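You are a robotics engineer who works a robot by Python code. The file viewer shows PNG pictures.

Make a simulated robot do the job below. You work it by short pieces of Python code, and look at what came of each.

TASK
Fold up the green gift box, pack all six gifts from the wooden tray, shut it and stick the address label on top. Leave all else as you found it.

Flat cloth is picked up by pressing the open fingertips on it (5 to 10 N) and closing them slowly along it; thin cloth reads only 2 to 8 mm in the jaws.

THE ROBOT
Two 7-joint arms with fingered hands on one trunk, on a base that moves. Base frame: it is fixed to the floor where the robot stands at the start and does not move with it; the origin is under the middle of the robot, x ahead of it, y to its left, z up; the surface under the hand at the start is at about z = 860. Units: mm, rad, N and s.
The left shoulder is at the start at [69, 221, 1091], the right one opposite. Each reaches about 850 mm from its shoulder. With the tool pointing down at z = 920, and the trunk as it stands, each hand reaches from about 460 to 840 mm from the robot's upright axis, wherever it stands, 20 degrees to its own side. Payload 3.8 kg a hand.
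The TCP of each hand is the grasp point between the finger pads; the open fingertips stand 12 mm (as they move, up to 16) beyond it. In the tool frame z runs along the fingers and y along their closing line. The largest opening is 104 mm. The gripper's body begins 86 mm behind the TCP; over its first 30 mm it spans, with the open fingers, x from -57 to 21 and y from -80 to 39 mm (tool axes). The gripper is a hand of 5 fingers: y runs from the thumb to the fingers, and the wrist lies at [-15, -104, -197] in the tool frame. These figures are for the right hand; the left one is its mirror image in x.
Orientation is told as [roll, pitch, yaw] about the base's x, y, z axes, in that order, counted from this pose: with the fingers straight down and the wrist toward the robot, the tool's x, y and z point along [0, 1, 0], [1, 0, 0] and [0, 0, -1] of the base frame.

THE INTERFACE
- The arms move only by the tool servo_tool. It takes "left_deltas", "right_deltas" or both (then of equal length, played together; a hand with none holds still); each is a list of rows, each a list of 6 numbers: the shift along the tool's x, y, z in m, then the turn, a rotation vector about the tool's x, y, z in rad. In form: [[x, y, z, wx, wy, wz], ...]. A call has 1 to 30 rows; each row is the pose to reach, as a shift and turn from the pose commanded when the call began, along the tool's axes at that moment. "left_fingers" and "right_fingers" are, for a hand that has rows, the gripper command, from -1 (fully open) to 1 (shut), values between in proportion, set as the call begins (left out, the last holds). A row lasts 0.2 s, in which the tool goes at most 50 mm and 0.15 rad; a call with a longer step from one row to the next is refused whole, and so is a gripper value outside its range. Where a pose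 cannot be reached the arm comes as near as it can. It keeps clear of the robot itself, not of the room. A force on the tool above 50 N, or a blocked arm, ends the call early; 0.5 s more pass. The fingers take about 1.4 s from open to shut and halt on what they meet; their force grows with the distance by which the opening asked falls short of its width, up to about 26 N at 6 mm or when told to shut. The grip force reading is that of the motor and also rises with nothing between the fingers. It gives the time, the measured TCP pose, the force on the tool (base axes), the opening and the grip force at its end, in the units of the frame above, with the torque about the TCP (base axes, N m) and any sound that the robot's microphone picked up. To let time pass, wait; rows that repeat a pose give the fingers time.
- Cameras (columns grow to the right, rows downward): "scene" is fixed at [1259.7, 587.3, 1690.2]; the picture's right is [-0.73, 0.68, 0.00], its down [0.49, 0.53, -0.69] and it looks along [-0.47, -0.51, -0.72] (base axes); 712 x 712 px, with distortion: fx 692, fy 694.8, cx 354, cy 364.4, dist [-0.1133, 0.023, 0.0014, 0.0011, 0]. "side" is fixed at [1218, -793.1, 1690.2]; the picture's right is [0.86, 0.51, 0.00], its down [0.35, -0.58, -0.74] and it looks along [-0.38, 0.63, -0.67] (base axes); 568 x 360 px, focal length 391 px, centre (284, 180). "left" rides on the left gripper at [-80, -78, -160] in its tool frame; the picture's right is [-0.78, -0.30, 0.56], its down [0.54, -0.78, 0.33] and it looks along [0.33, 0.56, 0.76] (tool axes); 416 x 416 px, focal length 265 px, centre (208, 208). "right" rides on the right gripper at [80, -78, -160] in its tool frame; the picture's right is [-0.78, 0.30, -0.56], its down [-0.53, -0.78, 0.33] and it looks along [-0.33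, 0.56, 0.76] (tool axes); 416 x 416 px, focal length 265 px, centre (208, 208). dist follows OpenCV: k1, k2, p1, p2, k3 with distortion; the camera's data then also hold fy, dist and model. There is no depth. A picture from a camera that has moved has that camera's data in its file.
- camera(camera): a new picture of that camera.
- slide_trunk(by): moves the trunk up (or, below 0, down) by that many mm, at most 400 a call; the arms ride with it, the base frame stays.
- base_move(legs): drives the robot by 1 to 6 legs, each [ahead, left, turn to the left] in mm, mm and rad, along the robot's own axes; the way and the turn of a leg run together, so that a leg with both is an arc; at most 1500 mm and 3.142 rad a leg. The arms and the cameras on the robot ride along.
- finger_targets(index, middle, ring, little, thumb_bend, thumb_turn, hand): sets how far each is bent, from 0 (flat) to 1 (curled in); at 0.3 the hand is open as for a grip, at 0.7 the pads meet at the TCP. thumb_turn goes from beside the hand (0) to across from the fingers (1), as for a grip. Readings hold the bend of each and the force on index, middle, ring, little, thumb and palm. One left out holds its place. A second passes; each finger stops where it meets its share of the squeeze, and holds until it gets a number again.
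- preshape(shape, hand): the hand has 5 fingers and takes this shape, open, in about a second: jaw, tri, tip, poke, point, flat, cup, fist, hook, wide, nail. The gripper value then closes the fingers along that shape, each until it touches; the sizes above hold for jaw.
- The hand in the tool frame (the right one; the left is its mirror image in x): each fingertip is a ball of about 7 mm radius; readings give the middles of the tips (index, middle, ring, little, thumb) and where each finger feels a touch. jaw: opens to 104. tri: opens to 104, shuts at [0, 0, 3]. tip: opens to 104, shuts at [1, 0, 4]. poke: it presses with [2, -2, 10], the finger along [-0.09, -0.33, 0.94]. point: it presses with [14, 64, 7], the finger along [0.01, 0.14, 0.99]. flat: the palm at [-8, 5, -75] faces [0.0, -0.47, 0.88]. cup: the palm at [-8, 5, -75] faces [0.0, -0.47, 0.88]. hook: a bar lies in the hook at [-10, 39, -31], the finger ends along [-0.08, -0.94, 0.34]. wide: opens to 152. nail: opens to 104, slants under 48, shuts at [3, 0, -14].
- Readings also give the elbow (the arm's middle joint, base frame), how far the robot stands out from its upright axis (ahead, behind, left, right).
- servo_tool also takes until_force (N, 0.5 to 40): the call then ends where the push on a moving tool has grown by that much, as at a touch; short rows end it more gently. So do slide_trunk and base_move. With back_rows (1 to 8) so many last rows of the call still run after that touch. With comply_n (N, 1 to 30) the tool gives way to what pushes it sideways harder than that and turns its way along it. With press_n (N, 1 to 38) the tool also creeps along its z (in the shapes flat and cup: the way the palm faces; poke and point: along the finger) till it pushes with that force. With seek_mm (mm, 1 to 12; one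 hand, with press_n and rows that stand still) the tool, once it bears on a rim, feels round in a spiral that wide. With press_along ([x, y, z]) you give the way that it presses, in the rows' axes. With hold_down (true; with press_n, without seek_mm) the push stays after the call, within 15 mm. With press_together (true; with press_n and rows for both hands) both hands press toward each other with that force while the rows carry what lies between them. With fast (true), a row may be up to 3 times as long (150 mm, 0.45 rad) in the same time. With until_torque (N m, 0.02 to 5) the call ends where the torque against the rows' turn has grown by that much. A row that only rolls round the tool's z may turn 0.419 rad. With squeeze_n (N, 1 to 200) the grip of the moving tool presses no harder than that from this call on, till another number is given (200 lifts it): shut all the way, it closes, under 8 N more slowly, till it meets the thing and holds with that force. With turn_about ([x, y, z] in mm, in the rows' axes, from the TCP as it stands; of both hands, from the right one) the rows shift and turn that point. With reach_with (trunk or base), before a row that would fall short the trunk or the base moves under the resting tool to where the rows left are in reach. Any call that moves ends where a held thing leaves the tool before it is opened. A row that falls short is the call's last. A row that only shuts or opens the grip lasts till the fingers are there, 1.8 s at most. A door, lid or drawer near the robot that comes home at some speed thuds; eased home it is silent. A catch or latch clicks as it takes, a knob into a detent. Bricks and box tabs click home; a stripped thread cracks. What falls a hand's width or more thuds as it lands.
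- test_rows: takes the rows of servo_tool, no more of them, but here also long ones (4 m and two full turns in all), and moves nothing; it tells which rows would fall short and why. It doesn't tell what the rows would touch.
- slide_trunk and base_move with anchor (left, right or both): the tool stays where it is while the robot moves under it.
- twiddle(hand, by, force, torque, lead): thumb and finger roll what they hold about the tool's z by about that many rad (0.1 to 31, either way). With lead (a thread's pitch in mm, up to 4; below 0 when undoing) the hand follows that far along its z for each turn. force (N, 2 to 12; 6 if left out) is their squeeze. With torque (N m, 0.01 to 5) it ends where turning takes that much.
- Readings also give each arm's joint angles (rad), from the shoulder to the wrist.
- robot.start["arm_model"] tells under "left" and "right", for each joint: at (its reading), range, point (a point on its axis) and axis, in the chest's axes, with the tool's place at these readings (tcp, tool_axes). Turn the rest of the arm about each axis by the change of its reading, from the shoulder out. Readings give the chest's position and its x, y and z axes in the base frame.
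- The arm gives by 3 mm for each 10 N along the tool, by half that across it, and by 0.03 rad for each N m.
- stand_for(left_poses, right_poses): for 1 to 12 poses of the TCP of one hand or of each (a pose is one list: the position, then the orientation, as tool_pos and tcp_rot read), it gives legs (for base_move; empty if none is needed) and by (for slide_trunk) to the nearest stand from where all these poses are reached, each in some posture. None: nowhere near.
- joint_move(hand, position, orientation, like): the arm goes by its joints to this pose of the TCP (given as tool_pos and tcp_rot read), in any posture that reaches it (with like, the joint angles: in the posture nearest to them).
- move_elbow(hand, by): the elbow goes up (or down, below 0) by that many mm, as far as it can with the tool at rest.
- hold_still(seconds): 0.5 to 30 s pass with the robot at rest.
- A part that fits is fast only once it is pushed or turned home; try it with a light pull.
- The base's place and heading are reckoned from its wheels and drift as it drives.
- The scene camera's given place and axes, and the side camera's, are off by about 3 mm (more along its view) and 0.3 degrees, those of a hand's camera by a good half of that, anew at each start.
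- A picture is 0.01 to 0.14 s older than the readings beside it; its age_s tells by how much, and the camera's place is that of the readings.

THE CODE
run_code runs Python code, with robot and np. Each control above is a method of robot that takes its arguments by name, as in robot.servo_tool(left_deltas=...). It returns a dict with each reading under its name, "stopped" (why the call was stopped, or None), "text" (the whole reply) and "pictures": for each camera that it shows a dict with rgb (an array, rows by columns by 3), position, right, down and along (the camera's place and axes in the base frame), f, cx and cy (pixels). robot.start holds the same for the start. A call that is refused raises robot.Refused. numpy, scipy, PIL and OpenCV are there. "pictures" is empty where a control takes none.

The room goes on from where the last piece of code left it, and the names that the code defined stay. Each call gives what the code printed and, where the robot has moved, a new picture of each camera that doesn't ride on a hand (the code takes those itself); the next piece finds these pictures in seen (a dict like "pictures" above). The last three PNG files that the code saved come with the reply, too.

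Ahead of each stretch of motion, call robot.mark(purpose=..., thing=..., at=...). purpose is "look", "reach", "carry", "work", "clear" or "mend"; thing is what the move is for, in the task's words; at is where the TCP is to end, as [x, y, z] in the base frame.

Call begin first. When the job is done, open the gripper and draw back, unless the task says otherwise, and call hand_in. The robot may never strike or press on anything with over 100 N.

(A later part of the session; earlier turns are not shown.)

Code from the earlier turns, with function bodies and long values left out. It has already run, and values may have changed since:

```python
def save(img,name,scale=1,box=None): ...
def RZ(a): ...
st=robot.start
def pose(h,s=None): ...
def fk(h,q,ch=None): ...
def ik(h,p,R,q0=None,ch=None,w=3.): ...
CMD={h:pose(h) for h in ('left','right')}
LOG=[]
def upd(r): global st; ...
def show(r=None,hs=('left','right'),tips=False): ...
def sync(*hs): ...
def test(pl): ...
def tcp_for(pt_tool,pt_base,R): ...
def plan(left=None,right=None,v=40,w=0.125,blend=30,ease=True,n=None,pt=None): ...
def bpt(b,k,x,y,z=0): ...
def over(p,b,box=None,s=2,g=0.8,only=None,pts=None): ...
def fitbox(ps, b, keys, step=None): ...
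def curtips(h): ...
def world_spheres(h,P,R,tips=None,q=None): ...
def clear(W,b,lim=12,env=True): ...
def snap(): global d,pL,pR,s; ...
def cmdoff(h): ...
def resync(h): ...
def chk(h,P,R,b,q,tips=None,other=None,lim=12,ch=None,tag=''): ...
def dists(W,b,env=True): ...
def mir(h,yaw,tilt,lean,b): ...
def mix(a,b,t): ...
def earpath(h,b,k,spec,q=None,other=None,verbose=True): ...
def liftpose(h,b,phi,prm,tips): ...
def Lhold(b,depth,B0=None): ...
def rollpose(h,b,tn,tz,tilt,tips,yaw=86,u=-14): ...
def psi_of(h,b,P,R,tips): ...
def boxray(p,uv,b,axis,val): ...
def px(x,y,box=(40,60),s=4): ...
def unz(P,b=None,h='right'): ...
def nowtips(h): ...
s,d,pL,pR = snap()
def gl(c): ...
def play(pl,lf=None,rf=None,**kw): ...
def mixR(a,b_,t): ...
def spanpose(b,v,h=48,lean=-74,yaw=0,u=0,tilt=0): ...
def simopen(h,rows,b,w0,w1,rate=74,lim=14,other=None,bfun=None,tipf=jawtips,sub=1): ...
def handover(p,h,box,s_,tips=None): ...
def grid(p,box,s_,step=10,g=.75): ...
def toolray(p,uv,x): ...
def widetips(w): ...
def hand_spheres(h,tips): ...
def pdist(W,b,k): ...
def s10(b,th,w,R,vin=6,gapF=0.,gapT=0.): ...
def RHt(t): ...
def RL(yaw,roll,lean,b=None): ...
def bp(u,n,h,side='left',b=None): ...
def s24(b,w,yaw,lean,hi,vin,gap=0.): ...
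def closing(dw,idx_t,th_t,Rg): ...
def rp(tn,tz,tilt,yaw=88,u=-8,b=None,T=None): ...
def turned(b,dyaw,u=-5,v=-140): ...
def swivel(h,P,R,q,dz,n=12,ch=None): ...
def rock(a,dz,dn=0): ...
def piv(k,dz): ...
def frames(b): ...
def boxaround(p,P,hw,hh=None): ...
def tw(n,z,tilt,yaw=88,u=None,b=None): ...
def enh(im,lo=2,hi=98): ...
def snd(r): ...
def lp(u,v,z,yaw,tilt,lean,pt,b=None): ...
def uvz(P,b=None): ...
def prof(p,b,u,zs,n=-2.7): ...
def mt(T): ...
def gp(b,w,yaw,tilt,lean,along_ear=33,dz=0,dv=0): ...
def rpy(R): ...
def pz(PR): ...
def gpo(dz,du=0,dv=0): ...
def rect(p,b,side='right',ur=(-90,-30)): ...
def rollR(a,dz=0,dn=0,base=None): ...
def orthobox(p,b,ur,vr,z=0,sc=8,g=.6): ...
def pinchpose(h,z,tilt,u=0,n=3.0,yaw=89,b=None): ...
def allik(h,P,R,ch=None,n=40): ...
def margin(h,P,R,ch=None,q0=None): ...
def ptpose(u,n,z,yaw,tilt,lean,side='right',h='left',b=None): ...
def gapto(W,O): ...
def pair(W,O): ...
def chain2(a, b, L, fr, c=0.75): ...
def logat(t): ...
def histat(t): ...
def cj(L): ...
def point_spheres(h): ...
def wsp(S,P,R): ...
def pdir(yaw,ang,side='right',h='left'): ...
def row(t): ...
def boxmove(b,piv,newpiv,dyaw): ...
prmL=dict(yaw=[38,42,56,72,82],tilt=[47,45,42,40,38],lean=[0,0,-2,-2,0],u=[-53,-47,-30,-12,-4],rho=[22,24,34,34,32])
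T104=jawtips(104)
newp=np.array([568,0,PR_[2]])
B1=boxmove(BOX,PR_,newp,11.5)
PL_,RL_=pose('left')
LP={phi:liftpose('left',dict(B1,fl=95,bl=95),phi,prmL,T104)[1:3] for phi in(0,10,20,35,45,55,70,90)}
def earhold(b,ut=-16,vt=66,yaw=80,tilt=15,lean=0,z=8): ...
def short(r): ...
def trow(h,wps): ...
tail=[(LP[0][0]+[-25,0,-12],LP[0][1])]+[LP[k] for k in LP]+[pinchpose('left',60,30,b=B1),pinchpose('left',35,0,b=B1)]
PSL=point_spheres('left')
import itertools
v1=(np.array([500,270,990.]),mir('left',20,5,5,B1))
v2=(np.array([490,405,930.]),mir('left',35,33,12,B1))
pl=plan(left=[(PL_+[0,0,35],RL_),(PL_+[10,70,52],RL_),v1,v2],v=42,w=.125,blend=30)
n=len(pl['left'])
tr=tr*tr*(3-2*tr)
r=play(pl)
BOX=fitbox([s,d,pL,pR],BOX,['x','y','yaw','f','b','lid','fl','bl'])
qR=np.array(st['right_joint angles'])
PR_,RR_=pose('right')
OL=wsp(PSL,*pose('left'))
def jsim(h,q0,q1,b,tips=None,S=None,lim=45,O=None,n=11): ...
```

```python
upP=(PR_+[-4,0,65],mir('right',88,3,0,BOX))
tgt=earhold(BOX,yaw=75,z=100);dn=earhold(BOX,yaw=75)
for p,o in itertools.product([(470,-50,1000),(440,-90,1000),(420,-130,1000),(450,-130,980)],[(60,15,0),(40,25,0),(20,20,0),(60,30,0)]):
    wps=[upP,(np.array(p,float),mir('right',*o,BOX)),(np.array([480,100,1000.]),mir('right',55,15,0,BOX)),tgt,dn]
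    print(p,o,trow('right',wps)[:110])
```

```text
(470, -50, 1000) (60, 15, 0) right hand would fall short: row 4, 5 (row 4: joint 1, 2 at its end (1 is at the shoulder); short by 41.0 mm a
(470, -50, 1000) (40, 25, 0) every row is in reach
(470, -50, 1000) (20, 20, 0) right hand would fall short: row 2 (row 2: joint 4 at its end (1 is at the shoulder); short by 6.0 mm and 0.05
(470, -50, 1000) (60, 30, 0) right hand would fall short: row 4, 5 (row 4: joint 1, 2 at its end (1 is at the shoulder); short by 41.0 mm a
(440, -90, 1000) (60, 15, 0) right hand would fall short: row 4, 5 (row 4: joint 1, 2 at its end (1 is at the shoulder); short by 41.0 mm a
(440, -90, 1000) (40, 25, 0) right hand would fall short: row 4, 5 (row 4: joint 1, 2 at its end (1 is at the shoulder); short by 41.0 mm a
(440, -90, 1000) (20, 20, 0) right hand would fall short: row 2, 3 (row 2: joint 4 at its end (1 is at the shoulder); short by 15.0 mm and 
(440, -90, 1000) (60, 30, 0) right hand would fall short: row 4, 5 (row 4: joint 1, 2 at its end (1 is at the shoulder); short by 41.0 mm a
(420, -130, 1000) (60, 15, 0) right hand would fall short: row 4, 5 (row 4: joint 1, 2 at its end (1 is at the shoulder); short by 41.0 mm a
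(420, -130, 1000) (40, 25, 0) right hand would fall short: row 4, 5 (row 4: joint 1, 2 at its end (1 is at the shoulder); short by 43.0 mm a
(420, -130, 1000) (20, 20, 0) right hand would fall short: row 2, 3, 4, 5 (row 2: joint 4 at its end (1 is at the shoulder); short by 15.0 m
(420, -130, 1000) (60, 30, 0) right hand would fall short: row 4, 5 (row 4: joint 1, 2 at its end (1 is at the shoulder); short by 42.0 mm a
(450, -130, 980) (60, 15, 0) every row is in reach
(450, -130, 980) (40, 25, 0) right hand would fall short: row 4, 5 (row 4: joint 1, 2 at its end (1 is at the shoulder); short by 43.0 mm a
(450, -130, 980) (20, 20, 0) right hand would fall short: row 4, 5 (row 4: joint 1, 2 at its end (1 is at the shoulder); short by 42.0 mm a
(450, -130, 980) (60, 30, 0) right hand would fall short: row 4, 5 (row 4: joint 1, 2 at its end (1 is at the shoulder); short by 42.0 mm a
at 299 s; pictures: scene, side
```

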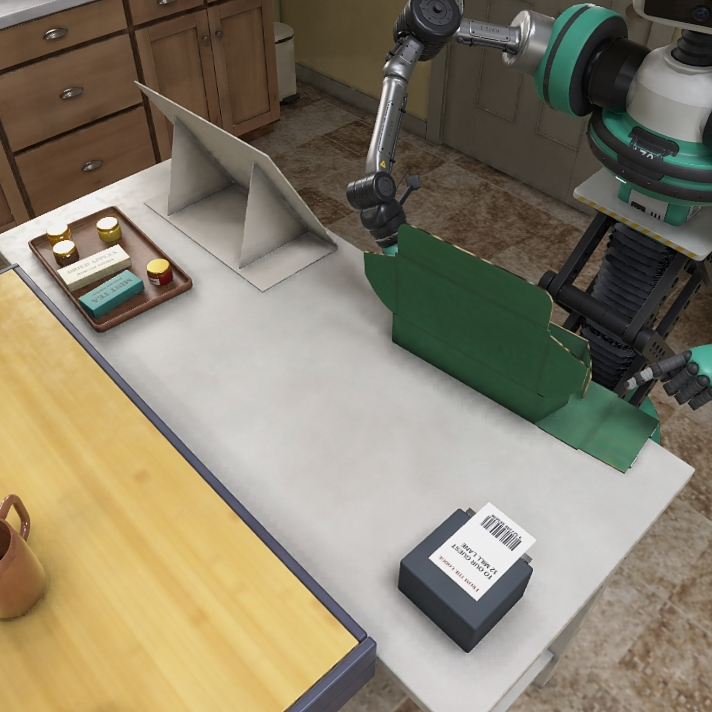

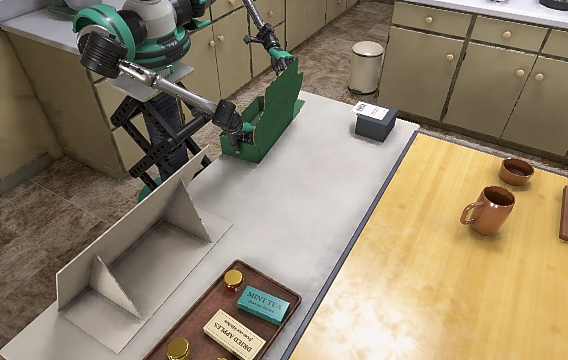

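```python
for p,o in itertools.product([(480,-40,1000),(480,-70,1010),(500,-60,1010),(470,-50,985)],[(45,20,0),(35,25,0),(30,15,0),(40,35,0)]):
    wps=[upP,(np.array(p,float),mir('right',*o,BOX)),(np.array([490,100,1000.]),mir('right',45,15,0,BOX)),tgt,dn]
    pl=plan(right=wps,blend=25);print(p,o,len(pl['right']),trow('right',pl['right'][:30])[:130])
```

```text
(480, -40, 1000) (45, 20, 0) 20 right hand would fall short: row 14, 16, 17, 18, 19, 20 (row 14: joint 2 at its end (1 is at the shoulder); short by 8.0 mm and 0.
(480, -40, 1000) (35, 25, 0) 21 right hand would fall short: row 17, 18, 19, 20, 21 (row 17: joint 1, 2 at its end (1 is at the shoulder); short by 7.0 mm and 0.0
(480, -40, 1000) (30, 15, 0) 21 right hand would fall short: row 17, 18, 19, 20, 21 (row 17: joint 1, 2 at its end (1 is at the shoulder); short by 5.0 mm and 0.0
(480, -40, 1000) (40, 35, 0) 21 right hand would fall short: row 17, 18, 19, 20, 21 (row 17: joint 1, 2 at its end (1 is at the shoulder); short by 7.0 mm and 0.0
(480, -70, 1010) (45, 20, 0) 20 right hand would fall short: row 15, 16, 17, 18, 19, 20 (row 15: joint 2 at its end (1 is at the shoulder); short by 40.0 mm and 0
(480, -70, 1010) (35, 25, 0) 22 every row is in reach
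(480, -70, 1010) (30, 15, 0) 22 right hand would fall short: row 18, 19, 20, 21, 22 (row 18: joint 1, 2 at its end (1 is at the shoulder); short by 7.0 mm and 0.0
(480, -70, 1010) (40, 35, 0) 22 right hand would fall short: row 18, 19, 20, 21, 22 (row 18: joint 1, 2 at its end (1 is at the shoulder); short by 9.0 mm and 0.0
(500, -60, 1010) (45, 20, 0) 20 right hand would fall short: row 16, 17, 18, 19, 20 (row 16: joint 1, 2 at its end (1 is at the shoulder); short by 7.0 mm and 0.0
(500, -60, 1010) (35, 25, 0) 22 right hand would fall short: row 18, 19, 20, 21, 22 (row 18: joint 1, 2 at its end (1 is at the shoulder); short by 11.0 mm and 0.
(500, -60, 1010) (30, 15, 0) 22 right hand would fall short: row 18, 19, 20, 21, 22 (row 18: joint 1, 2 at its end (1 is at the shoulder); short by 9.0 mm and 0.0
(500, -60, 1010) (40, 35, 0) 22 right hand would fall short: row 18, 19, 20, 21, 22 (row 18: joint 1, 2 at its end (1 is at the shoulder); short by 10.0 mm and 0.
(470, -50, 985) (45, 20, 0) 20 right hand would fall short: row 16, 17, 18, 19, 20 (row 16: joint 1, 2 at its end (1 is at the shoulder); short by 8.0 mm and 0.0
(470, -50, 985) (35, 25, 0) 21 right hand would fall short: row 17, 18, 19, 20, 21 (row 17: joint 1, 2 at its end (1 is at the shoulder); short by 5.0 mm and 0.0
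(470, -50, 985) (30, 15, 0) 22 right hand would fall short: row 18, 19, 20, 21, 22 (row 18: joint 1, 2 at its end (1 is at the shoulder); short by 10.0 mm and 0.
(470, -50, 985) (40, 35, 0) 21 every row is in reach
at 299 s; pictures: scene, side
```

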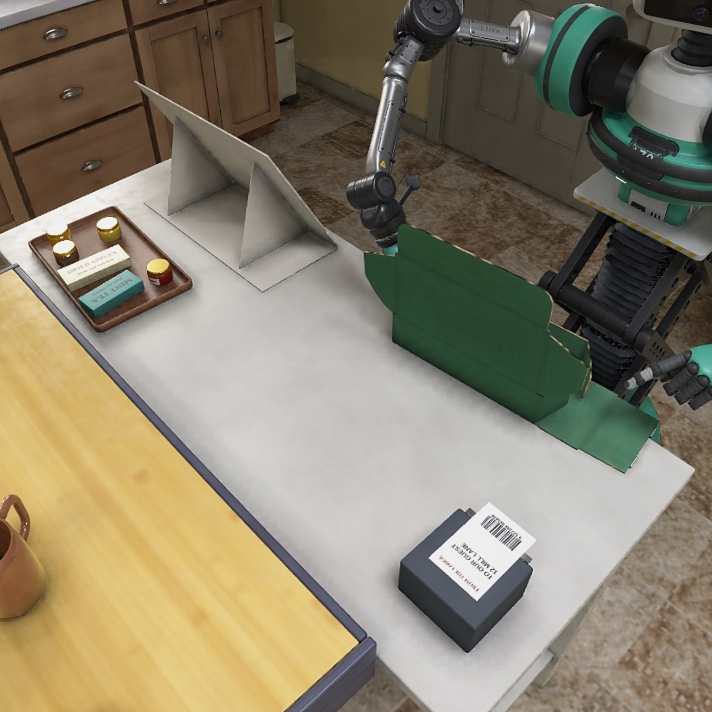

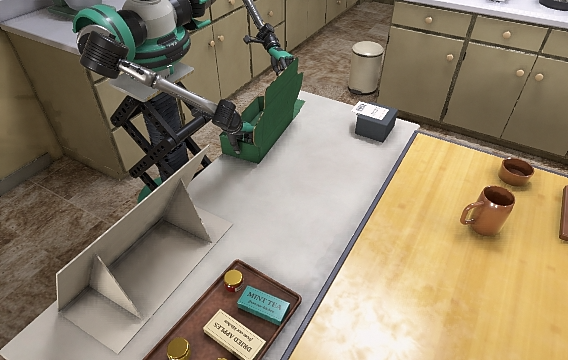

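```python
viaR=(np.array([475,-65,1002.]),mir('right',35,27,0,BOX))
for qg in([-.5,1.7,.2,2.3,.2,-.3,1.2],[0,1.5,-.2,2.3,.3,-.5,1.]):
    q0=ik('right',*viaR,np.array(qg))[0];print(q0.round(2))
    t2=(np.array([490,150,1010.]),mir('right',50,15,0,BOX))
    q1=ik('right',*t2,np.array([1.0,.6,-1.17,2,1.,-.8,.2]))[0];print(q1.round(2));jsim('right',q0,q1,BOX,T104,n=7)
LP={phi:liftpose('left',dict(BOX,fl=95,bl=95),phi,prmL,T104)[1:3] for phi in(0,10,20,35,45,55,70,90)}
for k in(0,10,20,35):chk('left',*LP[k],dict(BOX,ol=k,fl=95,bl=95),np.array([-.63,.75,-.03,1.87,-.1,.5,.6]),T104,lim=30,tag=str(k))
wl=[(np.array([420,445,900.]),mir('left',40,42,5,BOX)),(np.array([392,425,815.]),mir('left',40,47,0,BOX)),(LP[0][0]+[-8,2,-16],LP[0][1])]
wr=[(PR_+[0,1,1],RR_),upP,viaR]
plR=plan(right=wr[1:],blend=20)['right'];plR=[(PR_+[0,.5,.5],RR_),(PR_+[0,1,3],RR_)]+plR;n=len(plR)
pl={'right':plR,'left':plan(left=wl,n=n,blend=30)['left']};print(n)
simopen('right',pl['right'],BOX,12,104,lim=20);simopen('left',pl['left'],BOX,104,104,lim=25);test(pl)
```

```text
[ 0.95  1.84 -1.13  2.41  2.04 -0.18 -0.58]
[ 1.1   0.87 -1.02  2.25  1.1  -0.98  0.29]
   [ 475.  -65. 1002.] [ -0. -27.  42.]  
   [470. -20. 994.] [  3. -25.  48.]  
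   [467.  19. 989.] [  4. -22.  53.]  
   [468.  54. 986.] [  4. -20.  57.]  
   [472.  86. 988.] [  3. -17.  59.]  
   [480. 118. 996.] [  2. -16.  59.]  
   [ 490.  150. 1010.] [  0. -15.  57.]  
[ 0.43  1.98 -0.68  2.41  0.46  0.1   1.09]
[ 1.1   0.87 -1.02  2.25  1.1  -0.98  0.29]
   [ 475.  -65. 1002.] [  0. -27.  42.]  
   [ 508.  -58. 1007.] [  0. -31.  36.]  
   [ 531.  -37. 1006.] [  2. -31.  32.]  
   [ 542.   -3. 1003.] [  3. -29.  32.] thumb-sr:34 thumb-or:35 thumb-fr:38 thumb-front:38 thumb-ir:40 
   [ 539.   45. 1002.] [  4. -25.  36.] thumb-sr:32 thumb-front:33 thumb-ir:34 thumb-or:37 thumb-fr:39 lit-lid:40 ring-lid:42 
   [ 522.   98. 1004.] [  3. -21.  45.] thumb-front:40 
   [ 490.  150. 1010.] [  0. -15.  57.]  
0 [429. 384. 780.] ik 0.0 0.0 m 0.44 [-0.68  0.73  0.01  1.95 -0.1   0.45  0.59]  | ring-il:1 mid-il:4 lit-il:6 ring-table:13 lit-table:16 mid-table:19 idx-il:27 mid-sl:27 idx-table:28
10 [431. 393. 802.] ik 0.0 0.0 m 0.39 [-0.73  0.82  0.07  2.   -0.08  0.43  0.64]  | mid-il:1 ring-il:2 ring-table:10 lit-il:12 lit-table:12 mid-table:17 idx-il:22 idx-table:27 idx-sl:28
20 [434. 398. 823.] ik 0.0 0.0 m 0.34 [-0.79  0.9   0.15  2.05 -0.06  0.41  0.7 ]  | mid-il:1 ring-il:8 ring-table:8 mid-table:14 lit-table:18 idx-il:20 lit-il:20 idx-table:25 idx-sl:27
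35 [447. 404. 862.] ik 0.0 0.0 m 0.26 [-0.86  1.1   0.3   2.08 -0.08  0.47  0.88]  | mid-il:1 ring-il:13 idx-il:14 lit-il:23 idx-sl:25 idx-ol:30
14
1 w27 [568.   0. 894.] ik 0.0 0.0 m 0.01 [-1.08  2.52  0.7   1.46 -0.4   0.91  1.53]  | idx-ir:3 mid-ir:4 ring-ir:6 lit-ir:10 idx-fr:11 mid-br:12 thumb-or:12 idx-or:13 mid-or:14
2 w42 [568.   1. 897.] ik 0.0 0.0 m 0.01 [-1.08  2.52  0.7   1.47 -0.4   0.91  1.53]  | idx-ir:11 mid-ir:12 ring-ir:14 lit-ir:18 idx-fr:19 thumb-or:19
3 w56 [567.  -0. 910.] ik 0.0 0.0 m 0.05 [-1.04  2.49  0.7   1.5  -0.4   0.9   1.55]  | idx-ir:18 mid-ir:19
4 w71 [565.  -0. 941.] ik 0.0 0.0 m 0.1 [-0.98  2.44  0.71  1.54 -0.37  0.92  1.59]  | 
5 w86 [558.  -5. 962.] ik 0.0 0.0 m 0.19 [-0.91  2.34  0.69  1.63 -0.35  0.87  1.65]  | 
6 w101 [547. -13. 967.] ik 0.0 0.0 m 0.28 [-0.84  2.24  0.64  1.75 -0.37  0.77  1.7 ]  | 
7 w104 [537. -20. 972.] ik 0.0 0.0 m 0.36 [-0.76  2.14  0.58  1.86 -0.39  0.67  1.76]  | 
8 w104 [527. -28. 977.] ik 0.0 0.0 m 0.47 [-0.66  2.04  0.49  1.96 -0.44  0.58  1.83]  | 
9 w104 [516. -35. 982.] ik 0.0 0.0 m 0.43 [-0.51  1.95  0.35  2.06 -0.5   0.49  1.91]  | 
10 w104 [506. -43. 987.] ik 0.0 0.0 m 0.33 [-0.28  1.88  0.12  2.15 -0.54  0.4   1.98]  | 
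11 w104 [496. -50. 992.] ik 0.0 0.0 m 0.24 [ 0.02  1.88 -0.2   2.24 -0.49  0.29  1.96]  | 
12 w104 [485. -58. 997.] ik 0.0 0.0 m 0.15 [ 0.3   1.9  -0.5   2.33 -0.4   0.19  1.9 ]  | 
13 w104 [ 478.  -63. 1000.] ik 0.0 0.0 m 0.1 [ 0.49  1.91 -0.71  2.39 -0.35  0.12  1.86]  | 
14 w104 [ 475.  -65. 1002.] ik 0.0 0.0 m 0.07 [ 0.57  1.92 -0.79  2.41 -0.33  0.09  1.85]  | 
1 w104 [483. 409. 927.] ik 0.0 0.0 m 0.19 [ 1.89  1.88 -2.32  2.3   0.22  0.04  1.12]  | 
2 w104 [469. 417. 921.] ik 0.0 0.0 m 0.18 [ 1.89  1.95 -2.35  2.29  0.19  0.11  1.07]  | 
3 w104 [454. 426. 914.] ik 0.0 0.0 m 0.15 [ 1.88  2.02 -2.39  2.28  0.15  0.2   1.01]  | 
4 w104 [438. 435. 907.] ik 0.0 0.0 m 0.12 [ 1.88  2.09 -2.42  2.26  0.12  0.3   0.96]  | 
5 w104 [424. 440. 895.] ik 0.0 0.0 m 0.05 [ 1.9   2.14 -2.48  2.23  0.09  0.38  0.89]  | 
6 w104 [413. 440. 879.] ik 0.0 0.0 m 0.0 [ 1.87  2.11 -2.54  2.19  0.29  0.46  0.62]  | 
7 w104 [407. 436. 861.] ik 0.0 0.0 m 0.0 [ 1.72  1.96 -2.54  2.16  0.69  0.57  0.23]  | 
8 w104 [401. 432. 843.] ik 0.0 0.0 m 0.0 [ 1.59  1.82 -2.54  2.11  0.91  0.72 -0.  ]  | mid-il:15 ring-il:20 idx-il:23
9 w104 [397. 426. 825.] ik 0.0 0.0 m 0.0 [ 1.48  1.68 -2.54  2.06  1.06  0.85 -0.15]  | ring-il:7 mid-il:10 idx-il:21
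10 w104 [399. 418. 807.] ik 0.0 0.0 m 0.0 [ 1.41  1.55 -2.54  2.02  1.19  0.96 -0.26]  | ring-il:5 mid-il:12 lit-il:17 idx-il:23
11 w104 [405. 408. 792.] ik 0.0 0.0 m 0.01 [ 1.35  1.44 -2.53  1.98  1.3   1.03 -0.33]  | ring-il:6 lit-il:9 mid-il:12
12 w104 [413. 397. 778.] ik 0.0 0.0 m 0.03 [ 1.3   1.34 -2.51  1.94  1.39  1.08 -0.38]  | ring-il:12 lit-il:13 mid-il:16
13 w104 [419. 389. 768.] ik 0.0 0.0 m 0.05 [ 1.26  1.28 -2.49  1.91  1.44  1.11 -0.4 ]  | ring-il:16 mid-il:19 lit-il:20 ring-table:24
14 w104 [421. 386. 764.] ik 0.0 0.0 m 0.06 [ 1.25  1.25 -2.48  1.89  1.46  1.13 -0.41]  | ring-il:19 mid-il:21 ring-table:21 lit-il:23 lit-table:24
14 rows: every row is in reach
left fingertips at the last pose, as now bent (base frame): [[438.0, 358.0, 819.0], [373.0, 424.0, 815.0], [377.0, 441.0, 817.0], [381.0, 452.0, 819.0], [401.0, 375.0, 818.0]]
right fingertips at the last pose, as now bent (base frame): [[482.0, -54.0, 1005.0], [492.0, -66.0, 1006.0], [502.0, -81.0, 1008.0], [510.0, -94.0, 1019.0], [473.0, -70.0, 1000.0]]
at 299 s; pictures: scene, side
```

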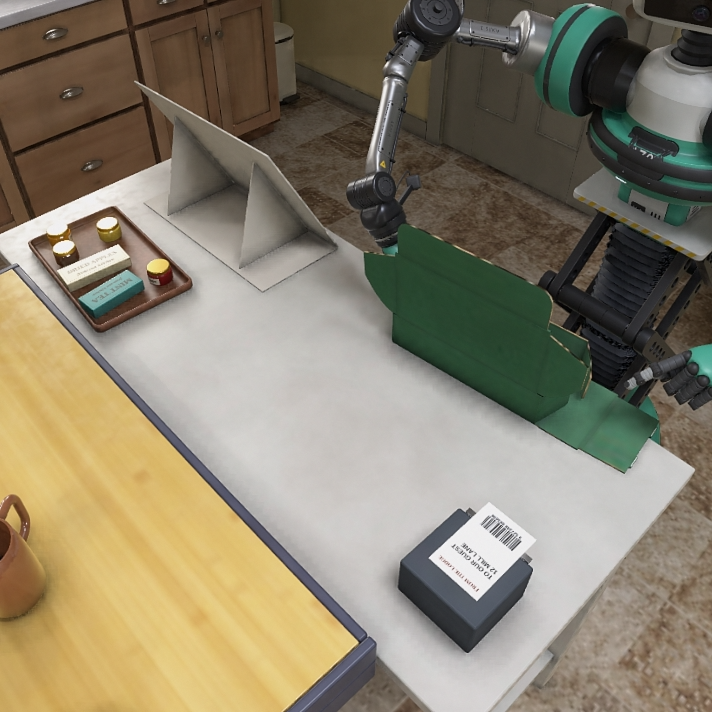

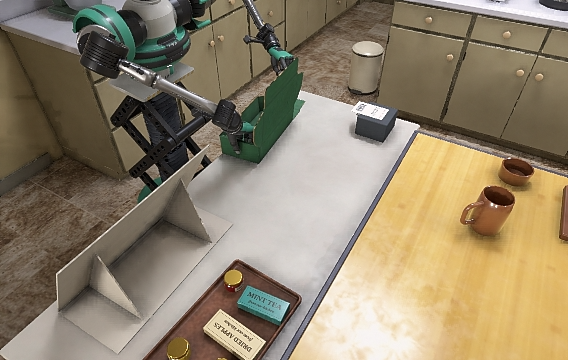

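```python
wl=[(np.array([410,455,905.]),mir('left',41,42,5,BOX)),(np.array([382,445,825.]),mir('left',41,47,0,BOX)),(np.array([392,415,765.]),LP[0][1])]
pl={'right':plR,'left':plan(left=wl,n=n,blend=30)['left']}
mn=[min(v.min() for v in dists(world_spheres('left',*p,T104),BOX).values()) for p in pl['left']];print(np.round(mn))
r=test(pl)
if min(mn)>15 and 'every row' in r['text']:
    robot.mark(purpose='reach',thing='green gift box, left side wall',at=pl['left'][-1][0].round().tolist())
    r=upd(robot.preshape(shape='jaw',hand='left'));print(cmdoff('left'))
    r=play(pl,rf=-1);show(r);snap()
    BOX=fitbox([s,d,pL,pR],BOX,['x','y','yaw','f','b','lid','fl','bl'])
    save(np.hstack([over(pL,BOX,s=2),over(pR,BOX,s=2)]),'b.png')
```

```text
[29. 37. 50. 66. 72. 61. 47. 34. 26. 24. 25. 27. 33. 36.]
14 rows: every row is in reach
left fingertips at the last pose, as now bent (base frame): [[409.0, 386.0, 823.0], [344.0, 453.0, 819.0], [348.0, 469.0, 821.0], [352.0, 481.0, 823.0], [372.0, 404.0, 822.0]]
right fingertips at the last pose, as now bent (base frame): [[482.0, -54.0, 1005.0], [492.0, -66.0, 1006.0], [502.0, -81.0, 1008.0], [510.0, -94.0, 1019.0], [473.0, -70.0, 1000.0]]
[1.75 0.34 2.94]
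t 304.1 stopped None | sound []
  left pos [378.2, 421.4, 780.7] rot [-0.015, -0.74, -0.536] F [-0.3, -0.3, 0.0] w 100.8 ff [0.1, 0.0, 0.0, 0.1, 0.0, 0.1] q [ 1.37  1.52 -2.58  2.    1.27  0.97 -0.32] elb [ 133.  666. 1154.]
  right pos [476.2, -66.1, 1001.5] rot [0.013, -0.465, 0.731] F [0.3, -0.4, -0.1] w 97.2 ff [0.1, 0.0, 0.0, 0.1, 0.0, 0.0] q [ 0.58  1.89 -0.8   2.4  -0.49  0.12  2.01] elb [  92. -350. 1260.]
{'x': 552.2, 'y': 138.5, 'yaw': 7.1, 'f': 89.5, 'b': 84.9, 'lid': -0.8, 'fl': 53.5, 'bl': 72.8} 4295
at 307 s; pictures: scene, side, b.png
```

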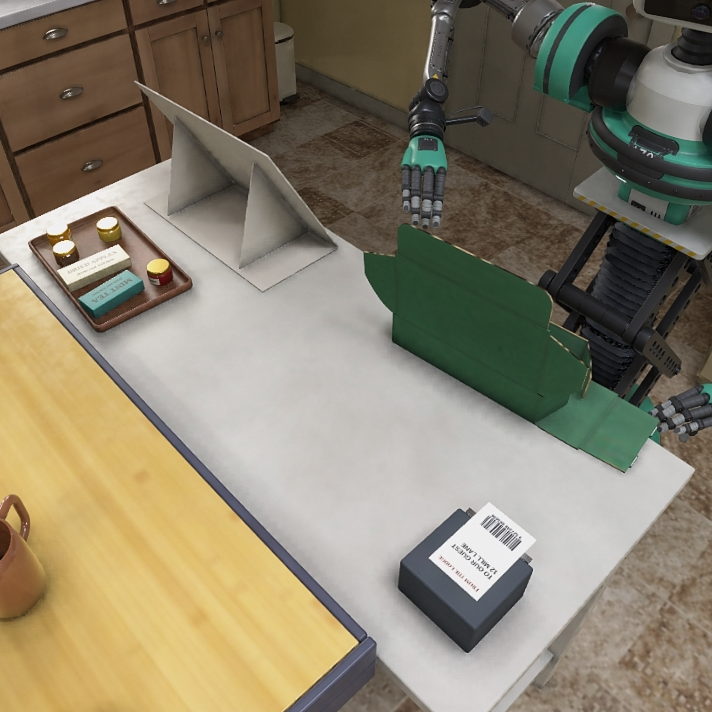

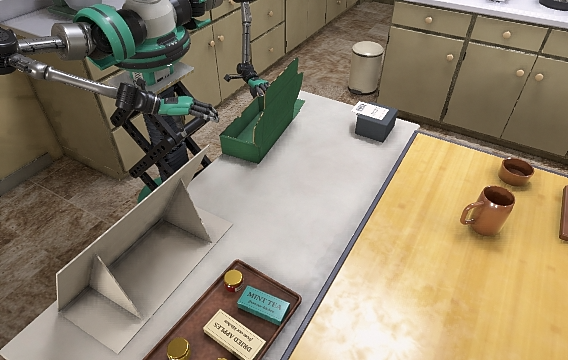

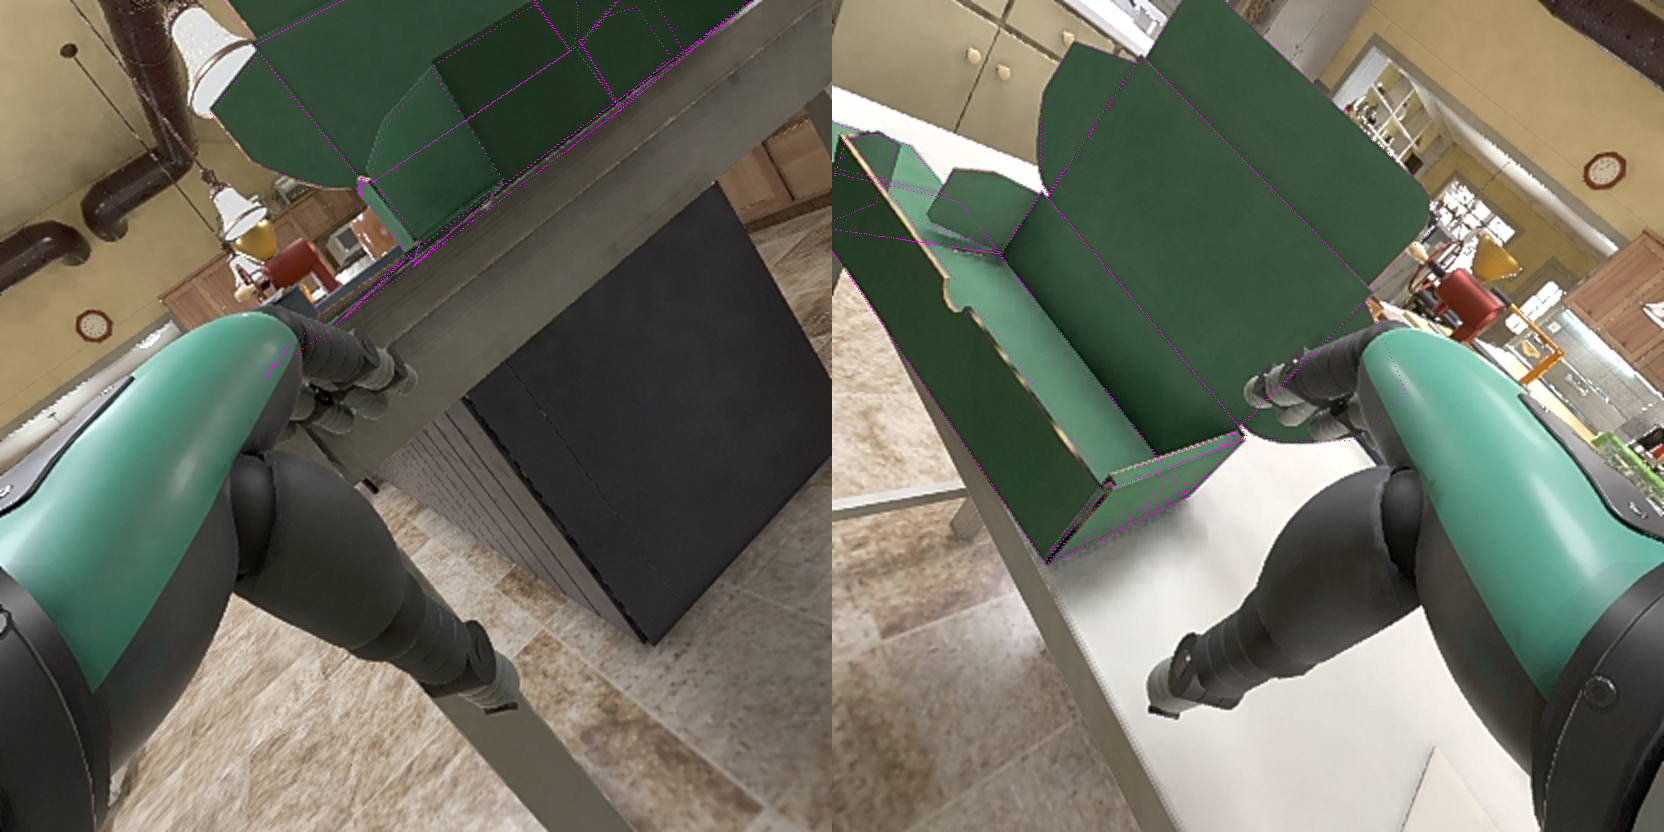

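```python
print(cmdoff('left'),cmdoff('right'),CMD['left'][0])
print(st['text'][:300])
LP={phi:liftpose('left',dict(BOX,fl=95,bl=95),phi,prmL,T104)[1:3] for phi in(0,10,20,35,45,55,70,90)}
print(trow('left',[(LP[0][0]+[-8,2,-16],LP[0][1])]+[LP[k] for k in LP]+[pinchpose('left',60,30),pinchpose('left',35,0)]))
tgt=earhold(BOX,yaw=75,z=100);dn=earhold(BOX,yaw=75)
pl=plan(right=[(np.array([490,100,1005.]),mir('right',45,15,0,BOX)),tgt,dn],blend=25);print(trow('right',pl['right']))
q0=np.array(st['right_joint angles'])
t2=earhold(BOX,yaw=72,z=105,vt=55,ut=-22)
for like in([1.0,.45,-1.17,1.7,1.3,-.8,-.45],[1.4,.45,-1.6,1.6,-1.3,.8,2.3]):
    q1,e,a,m=ik('right',*t2,np.array(like));print(q1.round(2));jsim('right',q0,q1,BOX,T104,n=9)
```

```text
[-1.27  0.34  1.08] [0.22 0.   0.82] [392. 415. 765.]
t: 304.1
left_tool_pos: [378.2, 421.4, 780.7]
left_tcp_rot: [-0.015, -0.74, -0.536]
left_ft_force: [-0.3, -0.3, 0.0]
left_ft_torque: [-0.01, 0.0, -0.01]
left_grip_width: 100.8
left_grip_force: 0.2
left_shape: jaw
left_bend: [0.31, 0.3, 0.3, 0.3, 0.3, 0.97]
left_finger forces: [0.1, 0.0, 0.0, 0.1, 0.
every row is in reach
right hand would fall short: row 9, 10, 11, 12, 13 (row 9: joint 1, 2 at its end (1 is at the shoulder); short by 12.0 mm and 0.035 rad; another posture of the arm reaches the last pose; with reach_with the robot looks for a place
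[ 1.16  0.46 -1.08  1.74  1.41 -0.99 -0.32]
   [ 476.  -67. 1002.] [  1. -27.  42.]  
   [ 533.  -62. 1024.] [ -1. -37.  37.]  
   [ 580.  -58. 1032.] [ -1. -42.  32.] mid-wr:40 idx-wr:43 ring-wr:43 
   [ 616.  -44. 1025.] [ -0. -41.  27.] idx-wr:9 mid-wr:13 ring-wr:23 idx-lid:32 idx-tuck:36 lit-wr:44 
   [ 638.  -13. 1007.] [ -0. -37.  27.] idx-wr:-8 idx-lid:5 idx-tuck:13 mid-wr:13 ring-wr:19 mid-lid:22 lit-wr:25 mid-tuck:25 ring-lid:40 
   [642.  38. 988.] [ -0. -30.  32.] idx-lid:-9 mid-lid:-8 mid-tuck:-7 ring-lid:-4 ring-wr:-4 lit-wr:-2 ring-tuck:0 palm-wr:5 mid-wr:6 
   [626. 105. 975.] [ -1. -24.  43.] palm-lid:-10 idx-lid:-9 lit-lid:-9 mid-lid:-9 ring-lid:-9 palm-tuck:0 ring-tuck:2 mid-tuck:5 lit-tuck:6 
   [589. 178. 974.] [ -0. -18.  59.] lit-lid:-9 ring-lid:-9 mid-lid:-8 palm-lid:0 idx-lid:2 palm-tuck:9 lit-tuck:12 ring-tuck:14 mid-tuck:22 
   [534. 247. 986.] [ -0. -15.  79.] lit-wl:26 lit-lid:28 palm-lid:36 lit-tuck:37 palm-tuck:37 ring-wl:37 ring-lid:43 
[ 1.62  0.55 -1.61  1.74 -1.37  0.63  2.81]
   [ 476.  -67. 1002.] [  1. -27.  42.]  
   [ 495.  -45. 1006.] [  6. -31.  42.]  
   [ 512.  -13. 1007.] [ 10. -34.  43.]  
   [ 524.   27. 1007.] [ 13. -35.  47.] thumb-sr:28 thumb-front:29 thumb-or:29 thumb-ir:30 thumb-fr:32 
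   [ 533.   74. 1006.] [ 14. -35.  52.] thumb-front:29 thumb-ir:42 thumb-sr:42 lit-lid:44 
   [ 536.  123. 1004.] [ 13. -33.  59.] lit-lid:34 thumb-front:34 lit-tuck:40 ring-lid:43 
   [ 535.  170. 1000.] [ 10. -29.  66.] lit-lid:30 lit-tuck:37 thumb-front:39 ring-lid:40 
   [534. 213. 994.] [  6. -23.  73.] lit-lid:28 lit-wl:35 lit-tuck:36 ring-lid:39 palm-lid:40 palm-tuck:40 ring-wl:41 thumb-front:44 
   [534. 246. 986.] [ -0. -15.  79.] lit-wl:26 lit-lid:28 palm-lid:36 lit-tuck:37 palm-tuck:37 ring-wl:37 ring-lid:43
at 311 s; pictures: scene, side
```

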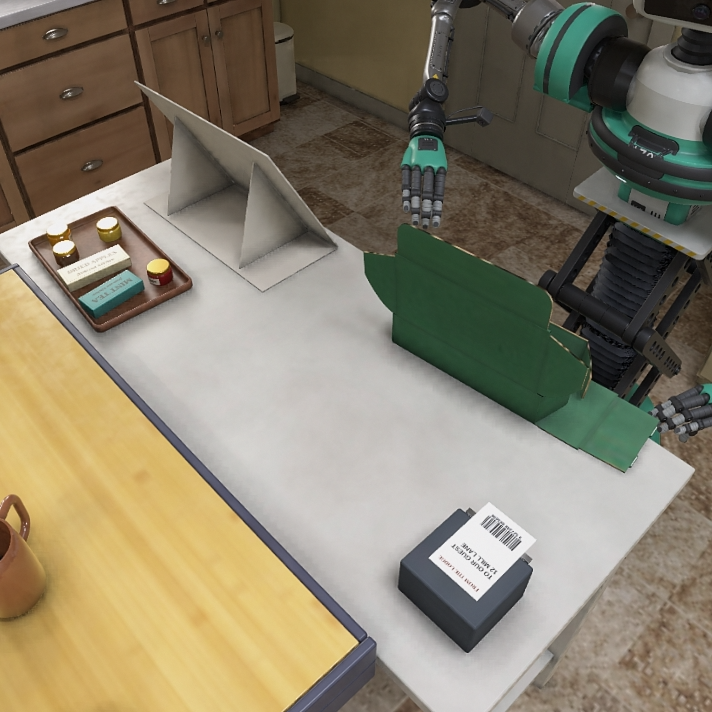

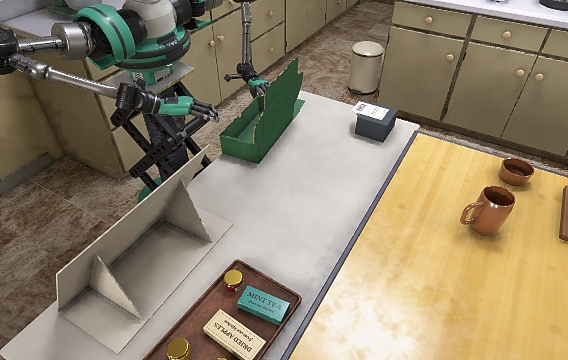

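```python
sync('left')
for p,o in (((470,130,1010),(35,5,0)),((480,170,1015),(50,10,0)),((460,170,1020),(55,5,0))):
    t3=(np.array(p,float),mir('right',*o,BOX))
    q1,e,a,m=ik('right',*t3,np.array([1.3,.8,-1.3,2.3,.7,-.9,.7]));print(q1.round(2),round(e,1),round(m,2));jsim('right',q0,q1,BOX,T104,n=9)
```

```text
[ 1.39  0.87 -1.26  2.32  1.03 -1.19  0.73] 0.0 0.16
   [ 476.  -67. 1002.] [  1. -27.  42.]  
   [ 514.  -49. 1032.] [  3. -36.  34.]  
   [ 543.  -36. 1052.] [  7. -41.  26.]  
   [ 563.  -20. 1060.] [ 11. -42.  18.]  
   [ 572.    4. 1058.] [ 13. -39.  15.] mid-tuck:33 idx-tuck:36 mid-lid:37 ring-tuck:39 mid-wr:40 idx-lid:42 ring-lid:42 ring-wr:42 idx-wr:45 
   [ 568.   36. 1048.] [ 12. -33.  16.] ring-tuck:24 ring-lid:25 mid-lid:27 mid-tuck:27 ring-wr:27 idx-tuck:32 lit-tuck:32 idx-lid:33 lit-lid:36 
   [ 548.   72. 1035.] [  9. -25.  22.] ring-lid:33 ring-tuck:34 lit-lid:35 lit-tuck:35 mid-lid:36 mid-tuck:36 idx-lid:42 idx-tuck:44 
   [ 515.  106. 1021.] [  5. -16.  31.]  
   [ 470.  130. 1010.] [-0. -5. 42.]  
[ 1.37  0.81 -1.26  2.21  1.15 -1.    0.43] 0.0 0.27
   [ 476.  -67. 1002.] [  1. -27.  42.]  
   [ 514.  -50. 1029.] [  2. -36.  36.]  
   [ 545.  -35. 1047.] [  5. -41.  29.]  
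   [ 567.  -16. 1054.] [  8. -42.  24.]  
   [ 578.   12. 1052.] [  9. -40.  22.] mid-tuck:24 ring-tuck:25 mid-lid:28 ring-lid:28 idx-tuck:31 mid-wr:31 ring-wr:32 idx-lid:35 idx-wr:41 
   [ 576.   49. 1044.] [  8. -34.  25.] ring-tuck:13 ring-lid:14 lit-tuck:17 mid-lid:18 mid-tuck:18 idx-lid:25 idx-tuck:25 lit-lid:25 lit-wr:30 
   [ 559.   93. 1033.] [  6. -27.  33.] lit-tuck:20 ring-lid:20 lit-lid:21 ring-tuck:22 mid-lid:27 mid-tuck:27 idx-lid:35 idx-tuck:37 
   [ 526.  135. 1023.] [  3. -19.  43.] lit-lid:41 lit-tuck:42 ring-lid:45 
   [ 480.  170. 1015.] [ -0. -10.  57.]  
[ 1.4   0.77 -1.24  2.21  1.27 -1.1   0.34] 0.0 0.28
   [ 476.  -67. 1002.] [  1. -27.  42.]  
   [ 518.  -50. 1032.] [  2. -37.  36.]  
   [ 550.  -37. 1051.] [  5. -42.  28.]  
   [ 573.  -18. 1058.] [  8. -42.  22.] idx-tuck:44 
   [ 582.   11. 1054.] [  9. -38.  21.] mid-tuck:20 ring-tuck:23 mid-lid:25 idx-tuck:26 ring-lid:27 mid-wr:29 idx-lid:31 ring-wr:31 idx-wr:38 
   [ 577.   51. 1045.] [  8. -32.  25.] ring-tuck:12 ring-lid:13 lit-tuck:15 mid-tuck:16 mid-lid:17 idx-tuck:23 lit-lid:23 idx-lid:24 lit-wr:29 
   [ 553.   96. 1034.] [  5. -24.  34.] lit-lid:23 lit-tuck:23 ring-lid:24 ring-tuck:25 mid-lid:30 mid-tuck:30 idx-lid:39 idx-tuck:42 
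   [ 513.  139. 1025.] [  2. -15.  46.]  
   [ 460.  170. 1020.] [-0. -5. 62.]
at 311 s; pictures: none, as the robot has not moved
```

```python
best=[]
for p,o in itertools.product([(470,130,1010),(450,130,1000),(450,160,1010),(440,150,990),(470,160,1020)],[(35,5,0),(25,5,0),(25,12,0),(35,12,0),(15,5,0),(35,10,12),(35,10,-12)]):
    t3=(np.array(p,float),mir('right',*o,BOX))
    for lk in ([1.3,.8,-1.3,2.3,.7,-.9,.7],[1.7,.8,-1.8,2.3,.7,-.7,.9]):
        q1,e,a,m=ik('right',*t3,np.array(lk))
        if e>.5 or m<.12: continue
        mn=999;xm=0
        for t in np.linspace(0,1,13):
            q=q0*(1-t)+q1*t;P,R,_=fk('right',q);mn=min(mn,min(v.min() for v in dists(world_spheres('right',P,R,T104),BOX).values()));xm=max(xm,P[0])
        best.append((round(mn),round(xm),p,o,q1.round(2).tolist()))
for b_ in sorted(best,reverse=True)[:10]:print(b_)
```

```text
(49, 540, (450, 160, 1010), (35, 10, 12), [1.78, 0.94, -1.71, 2.36, 1.06, -0.78, 1.01])
(44, 547, (470, 130, 1010), (35, 10, 12), [1.79, 1.03, -1.72, 2.32, 1.18, -0.73, 0.84])
(41, 551, (470, 160, 1020), (35, 12, 0), [1.83, 0.85, -1.71, 2.36, 0.92, -0.93, 1.03])
(38, 554, (450, 160, 1010), (35, 10, 12), [1.3, 0.91, -1.24, 2.36, 1.02, -1.01, 0.84])
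(38, 553, (450, 160, 1010), (35, 5, 0), [1.86, 0.79, -1.71, 2.35, 1.06, -1.01, 1.01])
(37, 553, (470, 160, 1020), (35, 10, 12), [1.8, 0.92, -1.69, 2.29, 1.14, -0.77, 0.94])
(34, 560, (470, 130, 1010), (35, 10, 12), [1.3, 1.0, -1.22, 2.32, 1.13, -0.94, 0.71])
(34, 558, (470, 130, 1010), (35, 5, 0), [1.86, 0.9, -1.72, 2.32, 1.11, -0.95, 0.88])
(33, 560, (470, 130, 1010), (25, 5, 0), [1.85, 0.85, -1.71, 2.35, 1.01, -1.09, 1.12])
(30, 565, (470, 160, 1020), (35, 12, 0), [1.36, 0.82, -1.27, 2.36, 0.87, -1.15, 0.83])
at 311 s; pictures: none, as the robot has not moved
```

```python
t3=(np.array([470,160,1020.]),mir('right',35,12,0,BOX))
robot.mark(purpose='reach',thing='green gift box, left ears',at=earhold(BOX,yaw=75)[0].round().tolist())
r=upd(robot.joint_move(hand='right',position=t3[0].tolist(),orientation=list(map(float,rpy(t3[1]))),like=[1.75,.85,-1.65,2.36,.92,-.95,1.0]));show(r);print(resync('right'),resync('left'))
snap();BOX=fitbox([s,pR],BOX,['x','y','yaw','f','b','lid','fl','bl'])
save(np.hstack([over(pR,BOX,s=2)]),'b.png')
```

```text
t 314.2 stopped None | sound []
  left pos [377.8, 421.6, 781.1] rot [-0.014, -0.743, -0.536] F [0.1, -0.5, 0.2] w 100.8 ff [0.0, 0.0, 0.0, 0.0, 0.0, 0.1] q [ 1.35  1.54 -2.55  2.02  1.25  0.96 -0.32] elb [ 125.  664. 1150.]
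  right pos [469.8, 158.6, 1019.6] rot [0.0, -0.205, 0.734] F [0.2, 0.2, -0.3] w 97.2 ff [0.0, 0.1, 0.0, 0.0, 0.0, 0.1] q [ 1.77  0.86 -1.64  2.36  0.94 -0.96  1.  ] elb [ 320. -271. 1204.]
[0.1 1.5 0.4] [-0.8  0.1  0.6]
{'x': 552.9, 'y': 139.3, 'yaw': 7.0, 'f': 88.5, 'b': 84.9, 'lid': -0.7, 'fl': 55.3, 'bl': 72.4} 4194
at 318 s; pictures: scene, side, b.png
```

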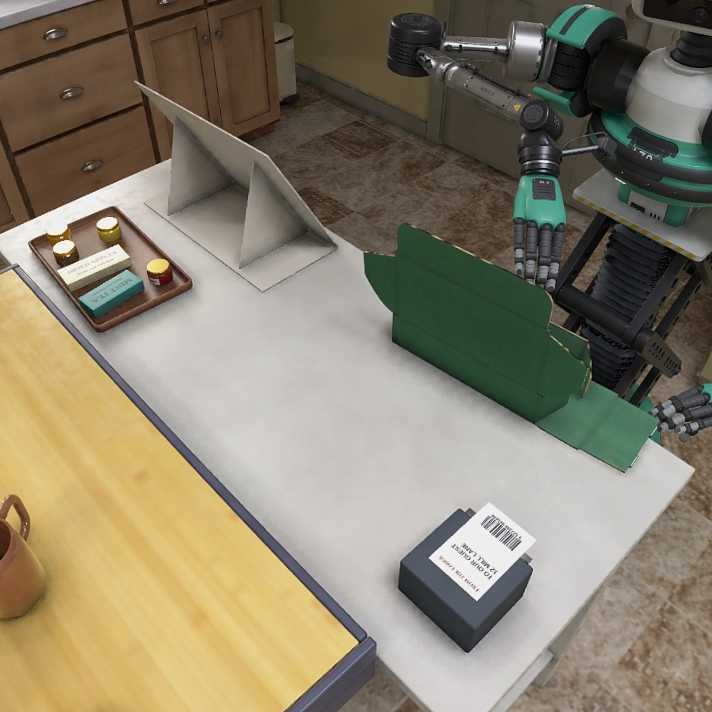

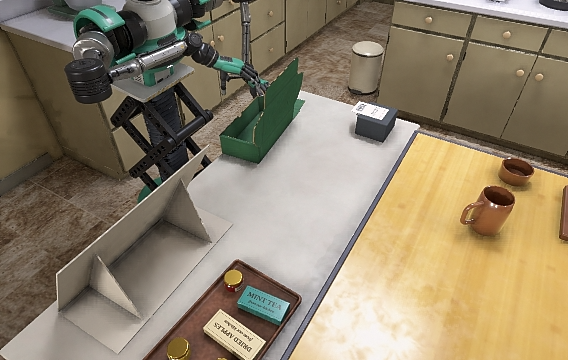

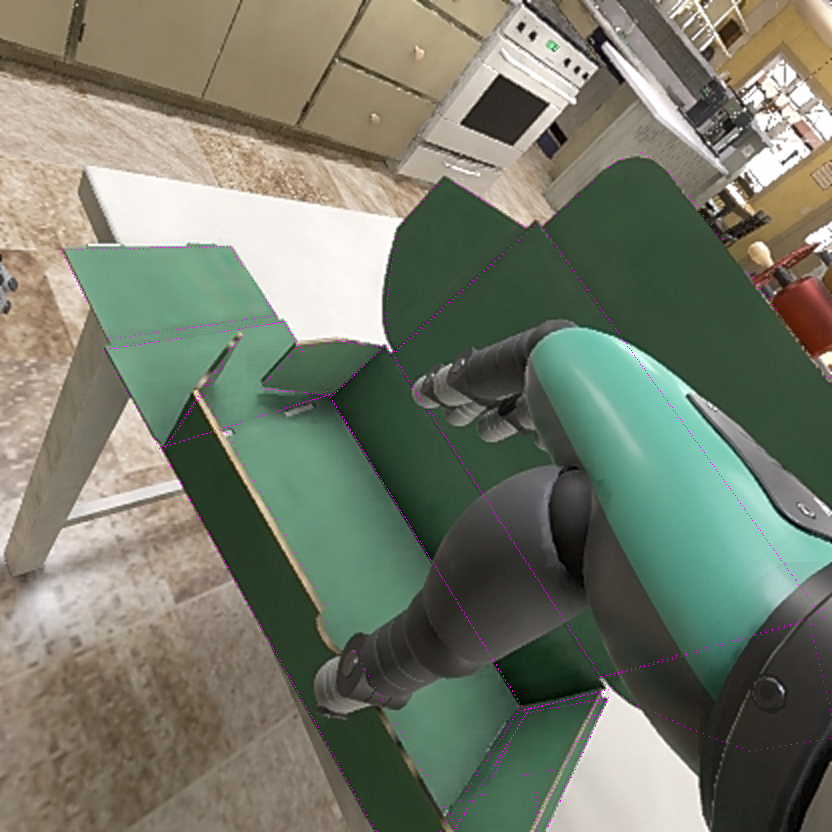

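```python
D=[]
for r in LOG:
    for h in('left','right'):
        if h+'_bend' in r and h+'_fingertips' in r:
            for i in (0,1):
                if r[h+'_finger forces'][i]<.5: D.append((i,r[h+'_bend'][i],*r[h+'_fingertips'][i][1:]))
D=np.array(D)
for i in(0,1):
    E=D[D[:,0]==i];print(i,[(b_,E[E[:,1]==b_][:,2:].mean(0).round(0).tolist()) for b_ in np.unique(E[:,1])])
TR=curtips('right');print(TR,st['right_bend'])
def earhold(b,ut=-16,vt=85,yaw=86,tilt=15,lean=0,z=8):
    R=mir('right',yaw,tilt,lean,b);return tcp_for(TR[4],bpt(b,'base',ut,vt,z),R),R
q=np.array(st['right_joint angles'])
for z in(70,40,20,8):
    P,R=earhold(BOX,ut=-19,z=z);q=chk('right',P,R,BOX,q,TR,lim=15,tag=str(z))
print(uvz(TR@R.T+P))
```

```text
0 [(np.float64(0.01), [96.0, -24.0]), (np.float64(0.13), [84.0, -14.0]), (np.float64(0.14), [82.0, -14.0]), (np.float64(0.22), [70.0, -2.0]), (np.float64(0.23), [71.0, -4.0]), (np.float64(0.24), [69.0, -4.0]), (np.float64(0.26), [65.0, -1.0]), (np.float64(0.27), [64.0, 0.0]), (np.float64(0.28), [62.0, 1.0]), (np.float64(0.29), [62.0, 0.0]), (np.float64(0.3), [58.0, 3.0]), (np.float64(0.31), [57.0, 3.0]), (np.float64(0.32), [56.0, 3.0]), (np.float64(0.33), [53.0, 4.0]), (np.float64(0.34), [52.0, 5.0]), (np.float64(0.35), [53.0, 4.0]), (np.float64(0.36), [51.0, 5.0]), (np.float64(0.4), [46.0, 5.0]), (np.float64(0.41), [45.0, 4.0]), (np.float64(0.45), [39.0, 5.0]), (np.float64(0.46), [39.0, 4.0]), (np.float64(0.48), [34.0, 4.0]), (np.float64(0.5), [32.0, 4.0]), (np.float64(0.53), [30.0, 5.0]), (np.float64(0.54), [28.0, 4.0]), (np.float64(0.56), [21.0, 7.0]), (np.float64(0.58), [23.0, 4.0]), (np.float64(0.6), [20.0, 4.0]), (np.float64(0.63), [16.0, 4.0]), (np.float64(0.67), [12.0, 4.0]), (np.float64(0.68), [9.0, 4.0]), (np.float64(0.69), [8.0, 4.0]),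 (np.float64(0.7), [7.0, 3.0]), (np.float64(0.78), [-9.0, -9.0])]
1 [(np.float64(0.02), [104.0, -17.0]), (np.float64(0.07), [98.0, -13.0]), (np.float64(0.14), [87.0, -13.0]), (np.float64(0.16), [83.0, -13.0]), (np.float64(0.22), [73.0, 2.0]), (np.float64(0.23), [71.0, -2.0]), (np.float64(0.24), [70.0, -3.0]), (np.float64(0.26), [65.0, 5.0]), (np.float64(0.3), [59.0, 4.0]), (np.float64(0.33), [55.0, 5.0]), (np.float64(0.34), [54.0, 4.0]), (np.float64(0.4), [46.0, 5.0]), (np.float64(0.46), [38.0, 4.0]), (np.float64(0.47), [38.0, 4.0]), (np.float64(0.48), [35.0, 4.0]), (np.float64(0.5), [33.0, 4.0]), (np.float64(0.52), [30.0, 4.0]), (np.float64(0.53), [29.0, 4.0]), (np.float64(0.54), [28.0, 4.0]), (np.float64(0.55), [26.0, 3.0]), (np.float64(0.56), [25.0, 4.0]), (np.float64(0.57), [24.0, 4.0]), (np.float64(0.58), [23.0, 4.0]), (np.float64(0.6), [20.0, 5.0]), (np.float64(0.62), [16.0, 3.0]), (np.float64(0.63), [16.0, 4.0]), (np.float64(0.66), [14.0, 3.0]), (np.float64(0.68), [9.0, 4.0]), (np.float64(0.69), [8.0, 4.0]), (np.float64(0.78), [-7.0, -12.0]), (np.float64(0.97), [-7.0, -54.0]), (np.float64(1.0), [-7.0, -58.0])]
[[  6.   56.6   3.2]
 [-11.   59.1   4.1]
 [-28.8  58.7  -0.3]
 [-42.9  57.5 -19.5]
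 [ -0.3 -59.4   1.4]] [0.31, 0.3, 0.3, 0.3, 0.34, 0.97]
70 [520. 278. 950.] ik 0.0 0.0 m 0.78 [ 1.38  0.4  -1.41  1.56  1.83 -0.84 -0.69]  | 
40 [520. 278. 920.] ik 0.0 0.0 m 0.77 [ 1.33  0.4  -1.43  1.54  1.82 -0.8  -0.74]  | 
20 [520. 278. 900.] ik 0.0 0.0 m 0.76 [ 1.3   0.39 -1.44  1.51  1.81 -0.78 -0.77]  | idx-fl:10 thumb-base:13
8 [520. 278. 888.] ik 0.0 0.0 m 0.75 [ 1.28  0.38 -1.45  1.5   1.81 -0.77 -0.8 ]  | thumb-base:1 idx-fl:4 thumb-table:4
[[-17.4 197.7  36.3]
 [ -0.3 199.1  36.1]
 [ 17.4 196.4  40.2]
 [ 31.  189.3  58.4]
 [-19.   85.    8. ]]
at 318 s; pictures: none, as the robot has not moved
```

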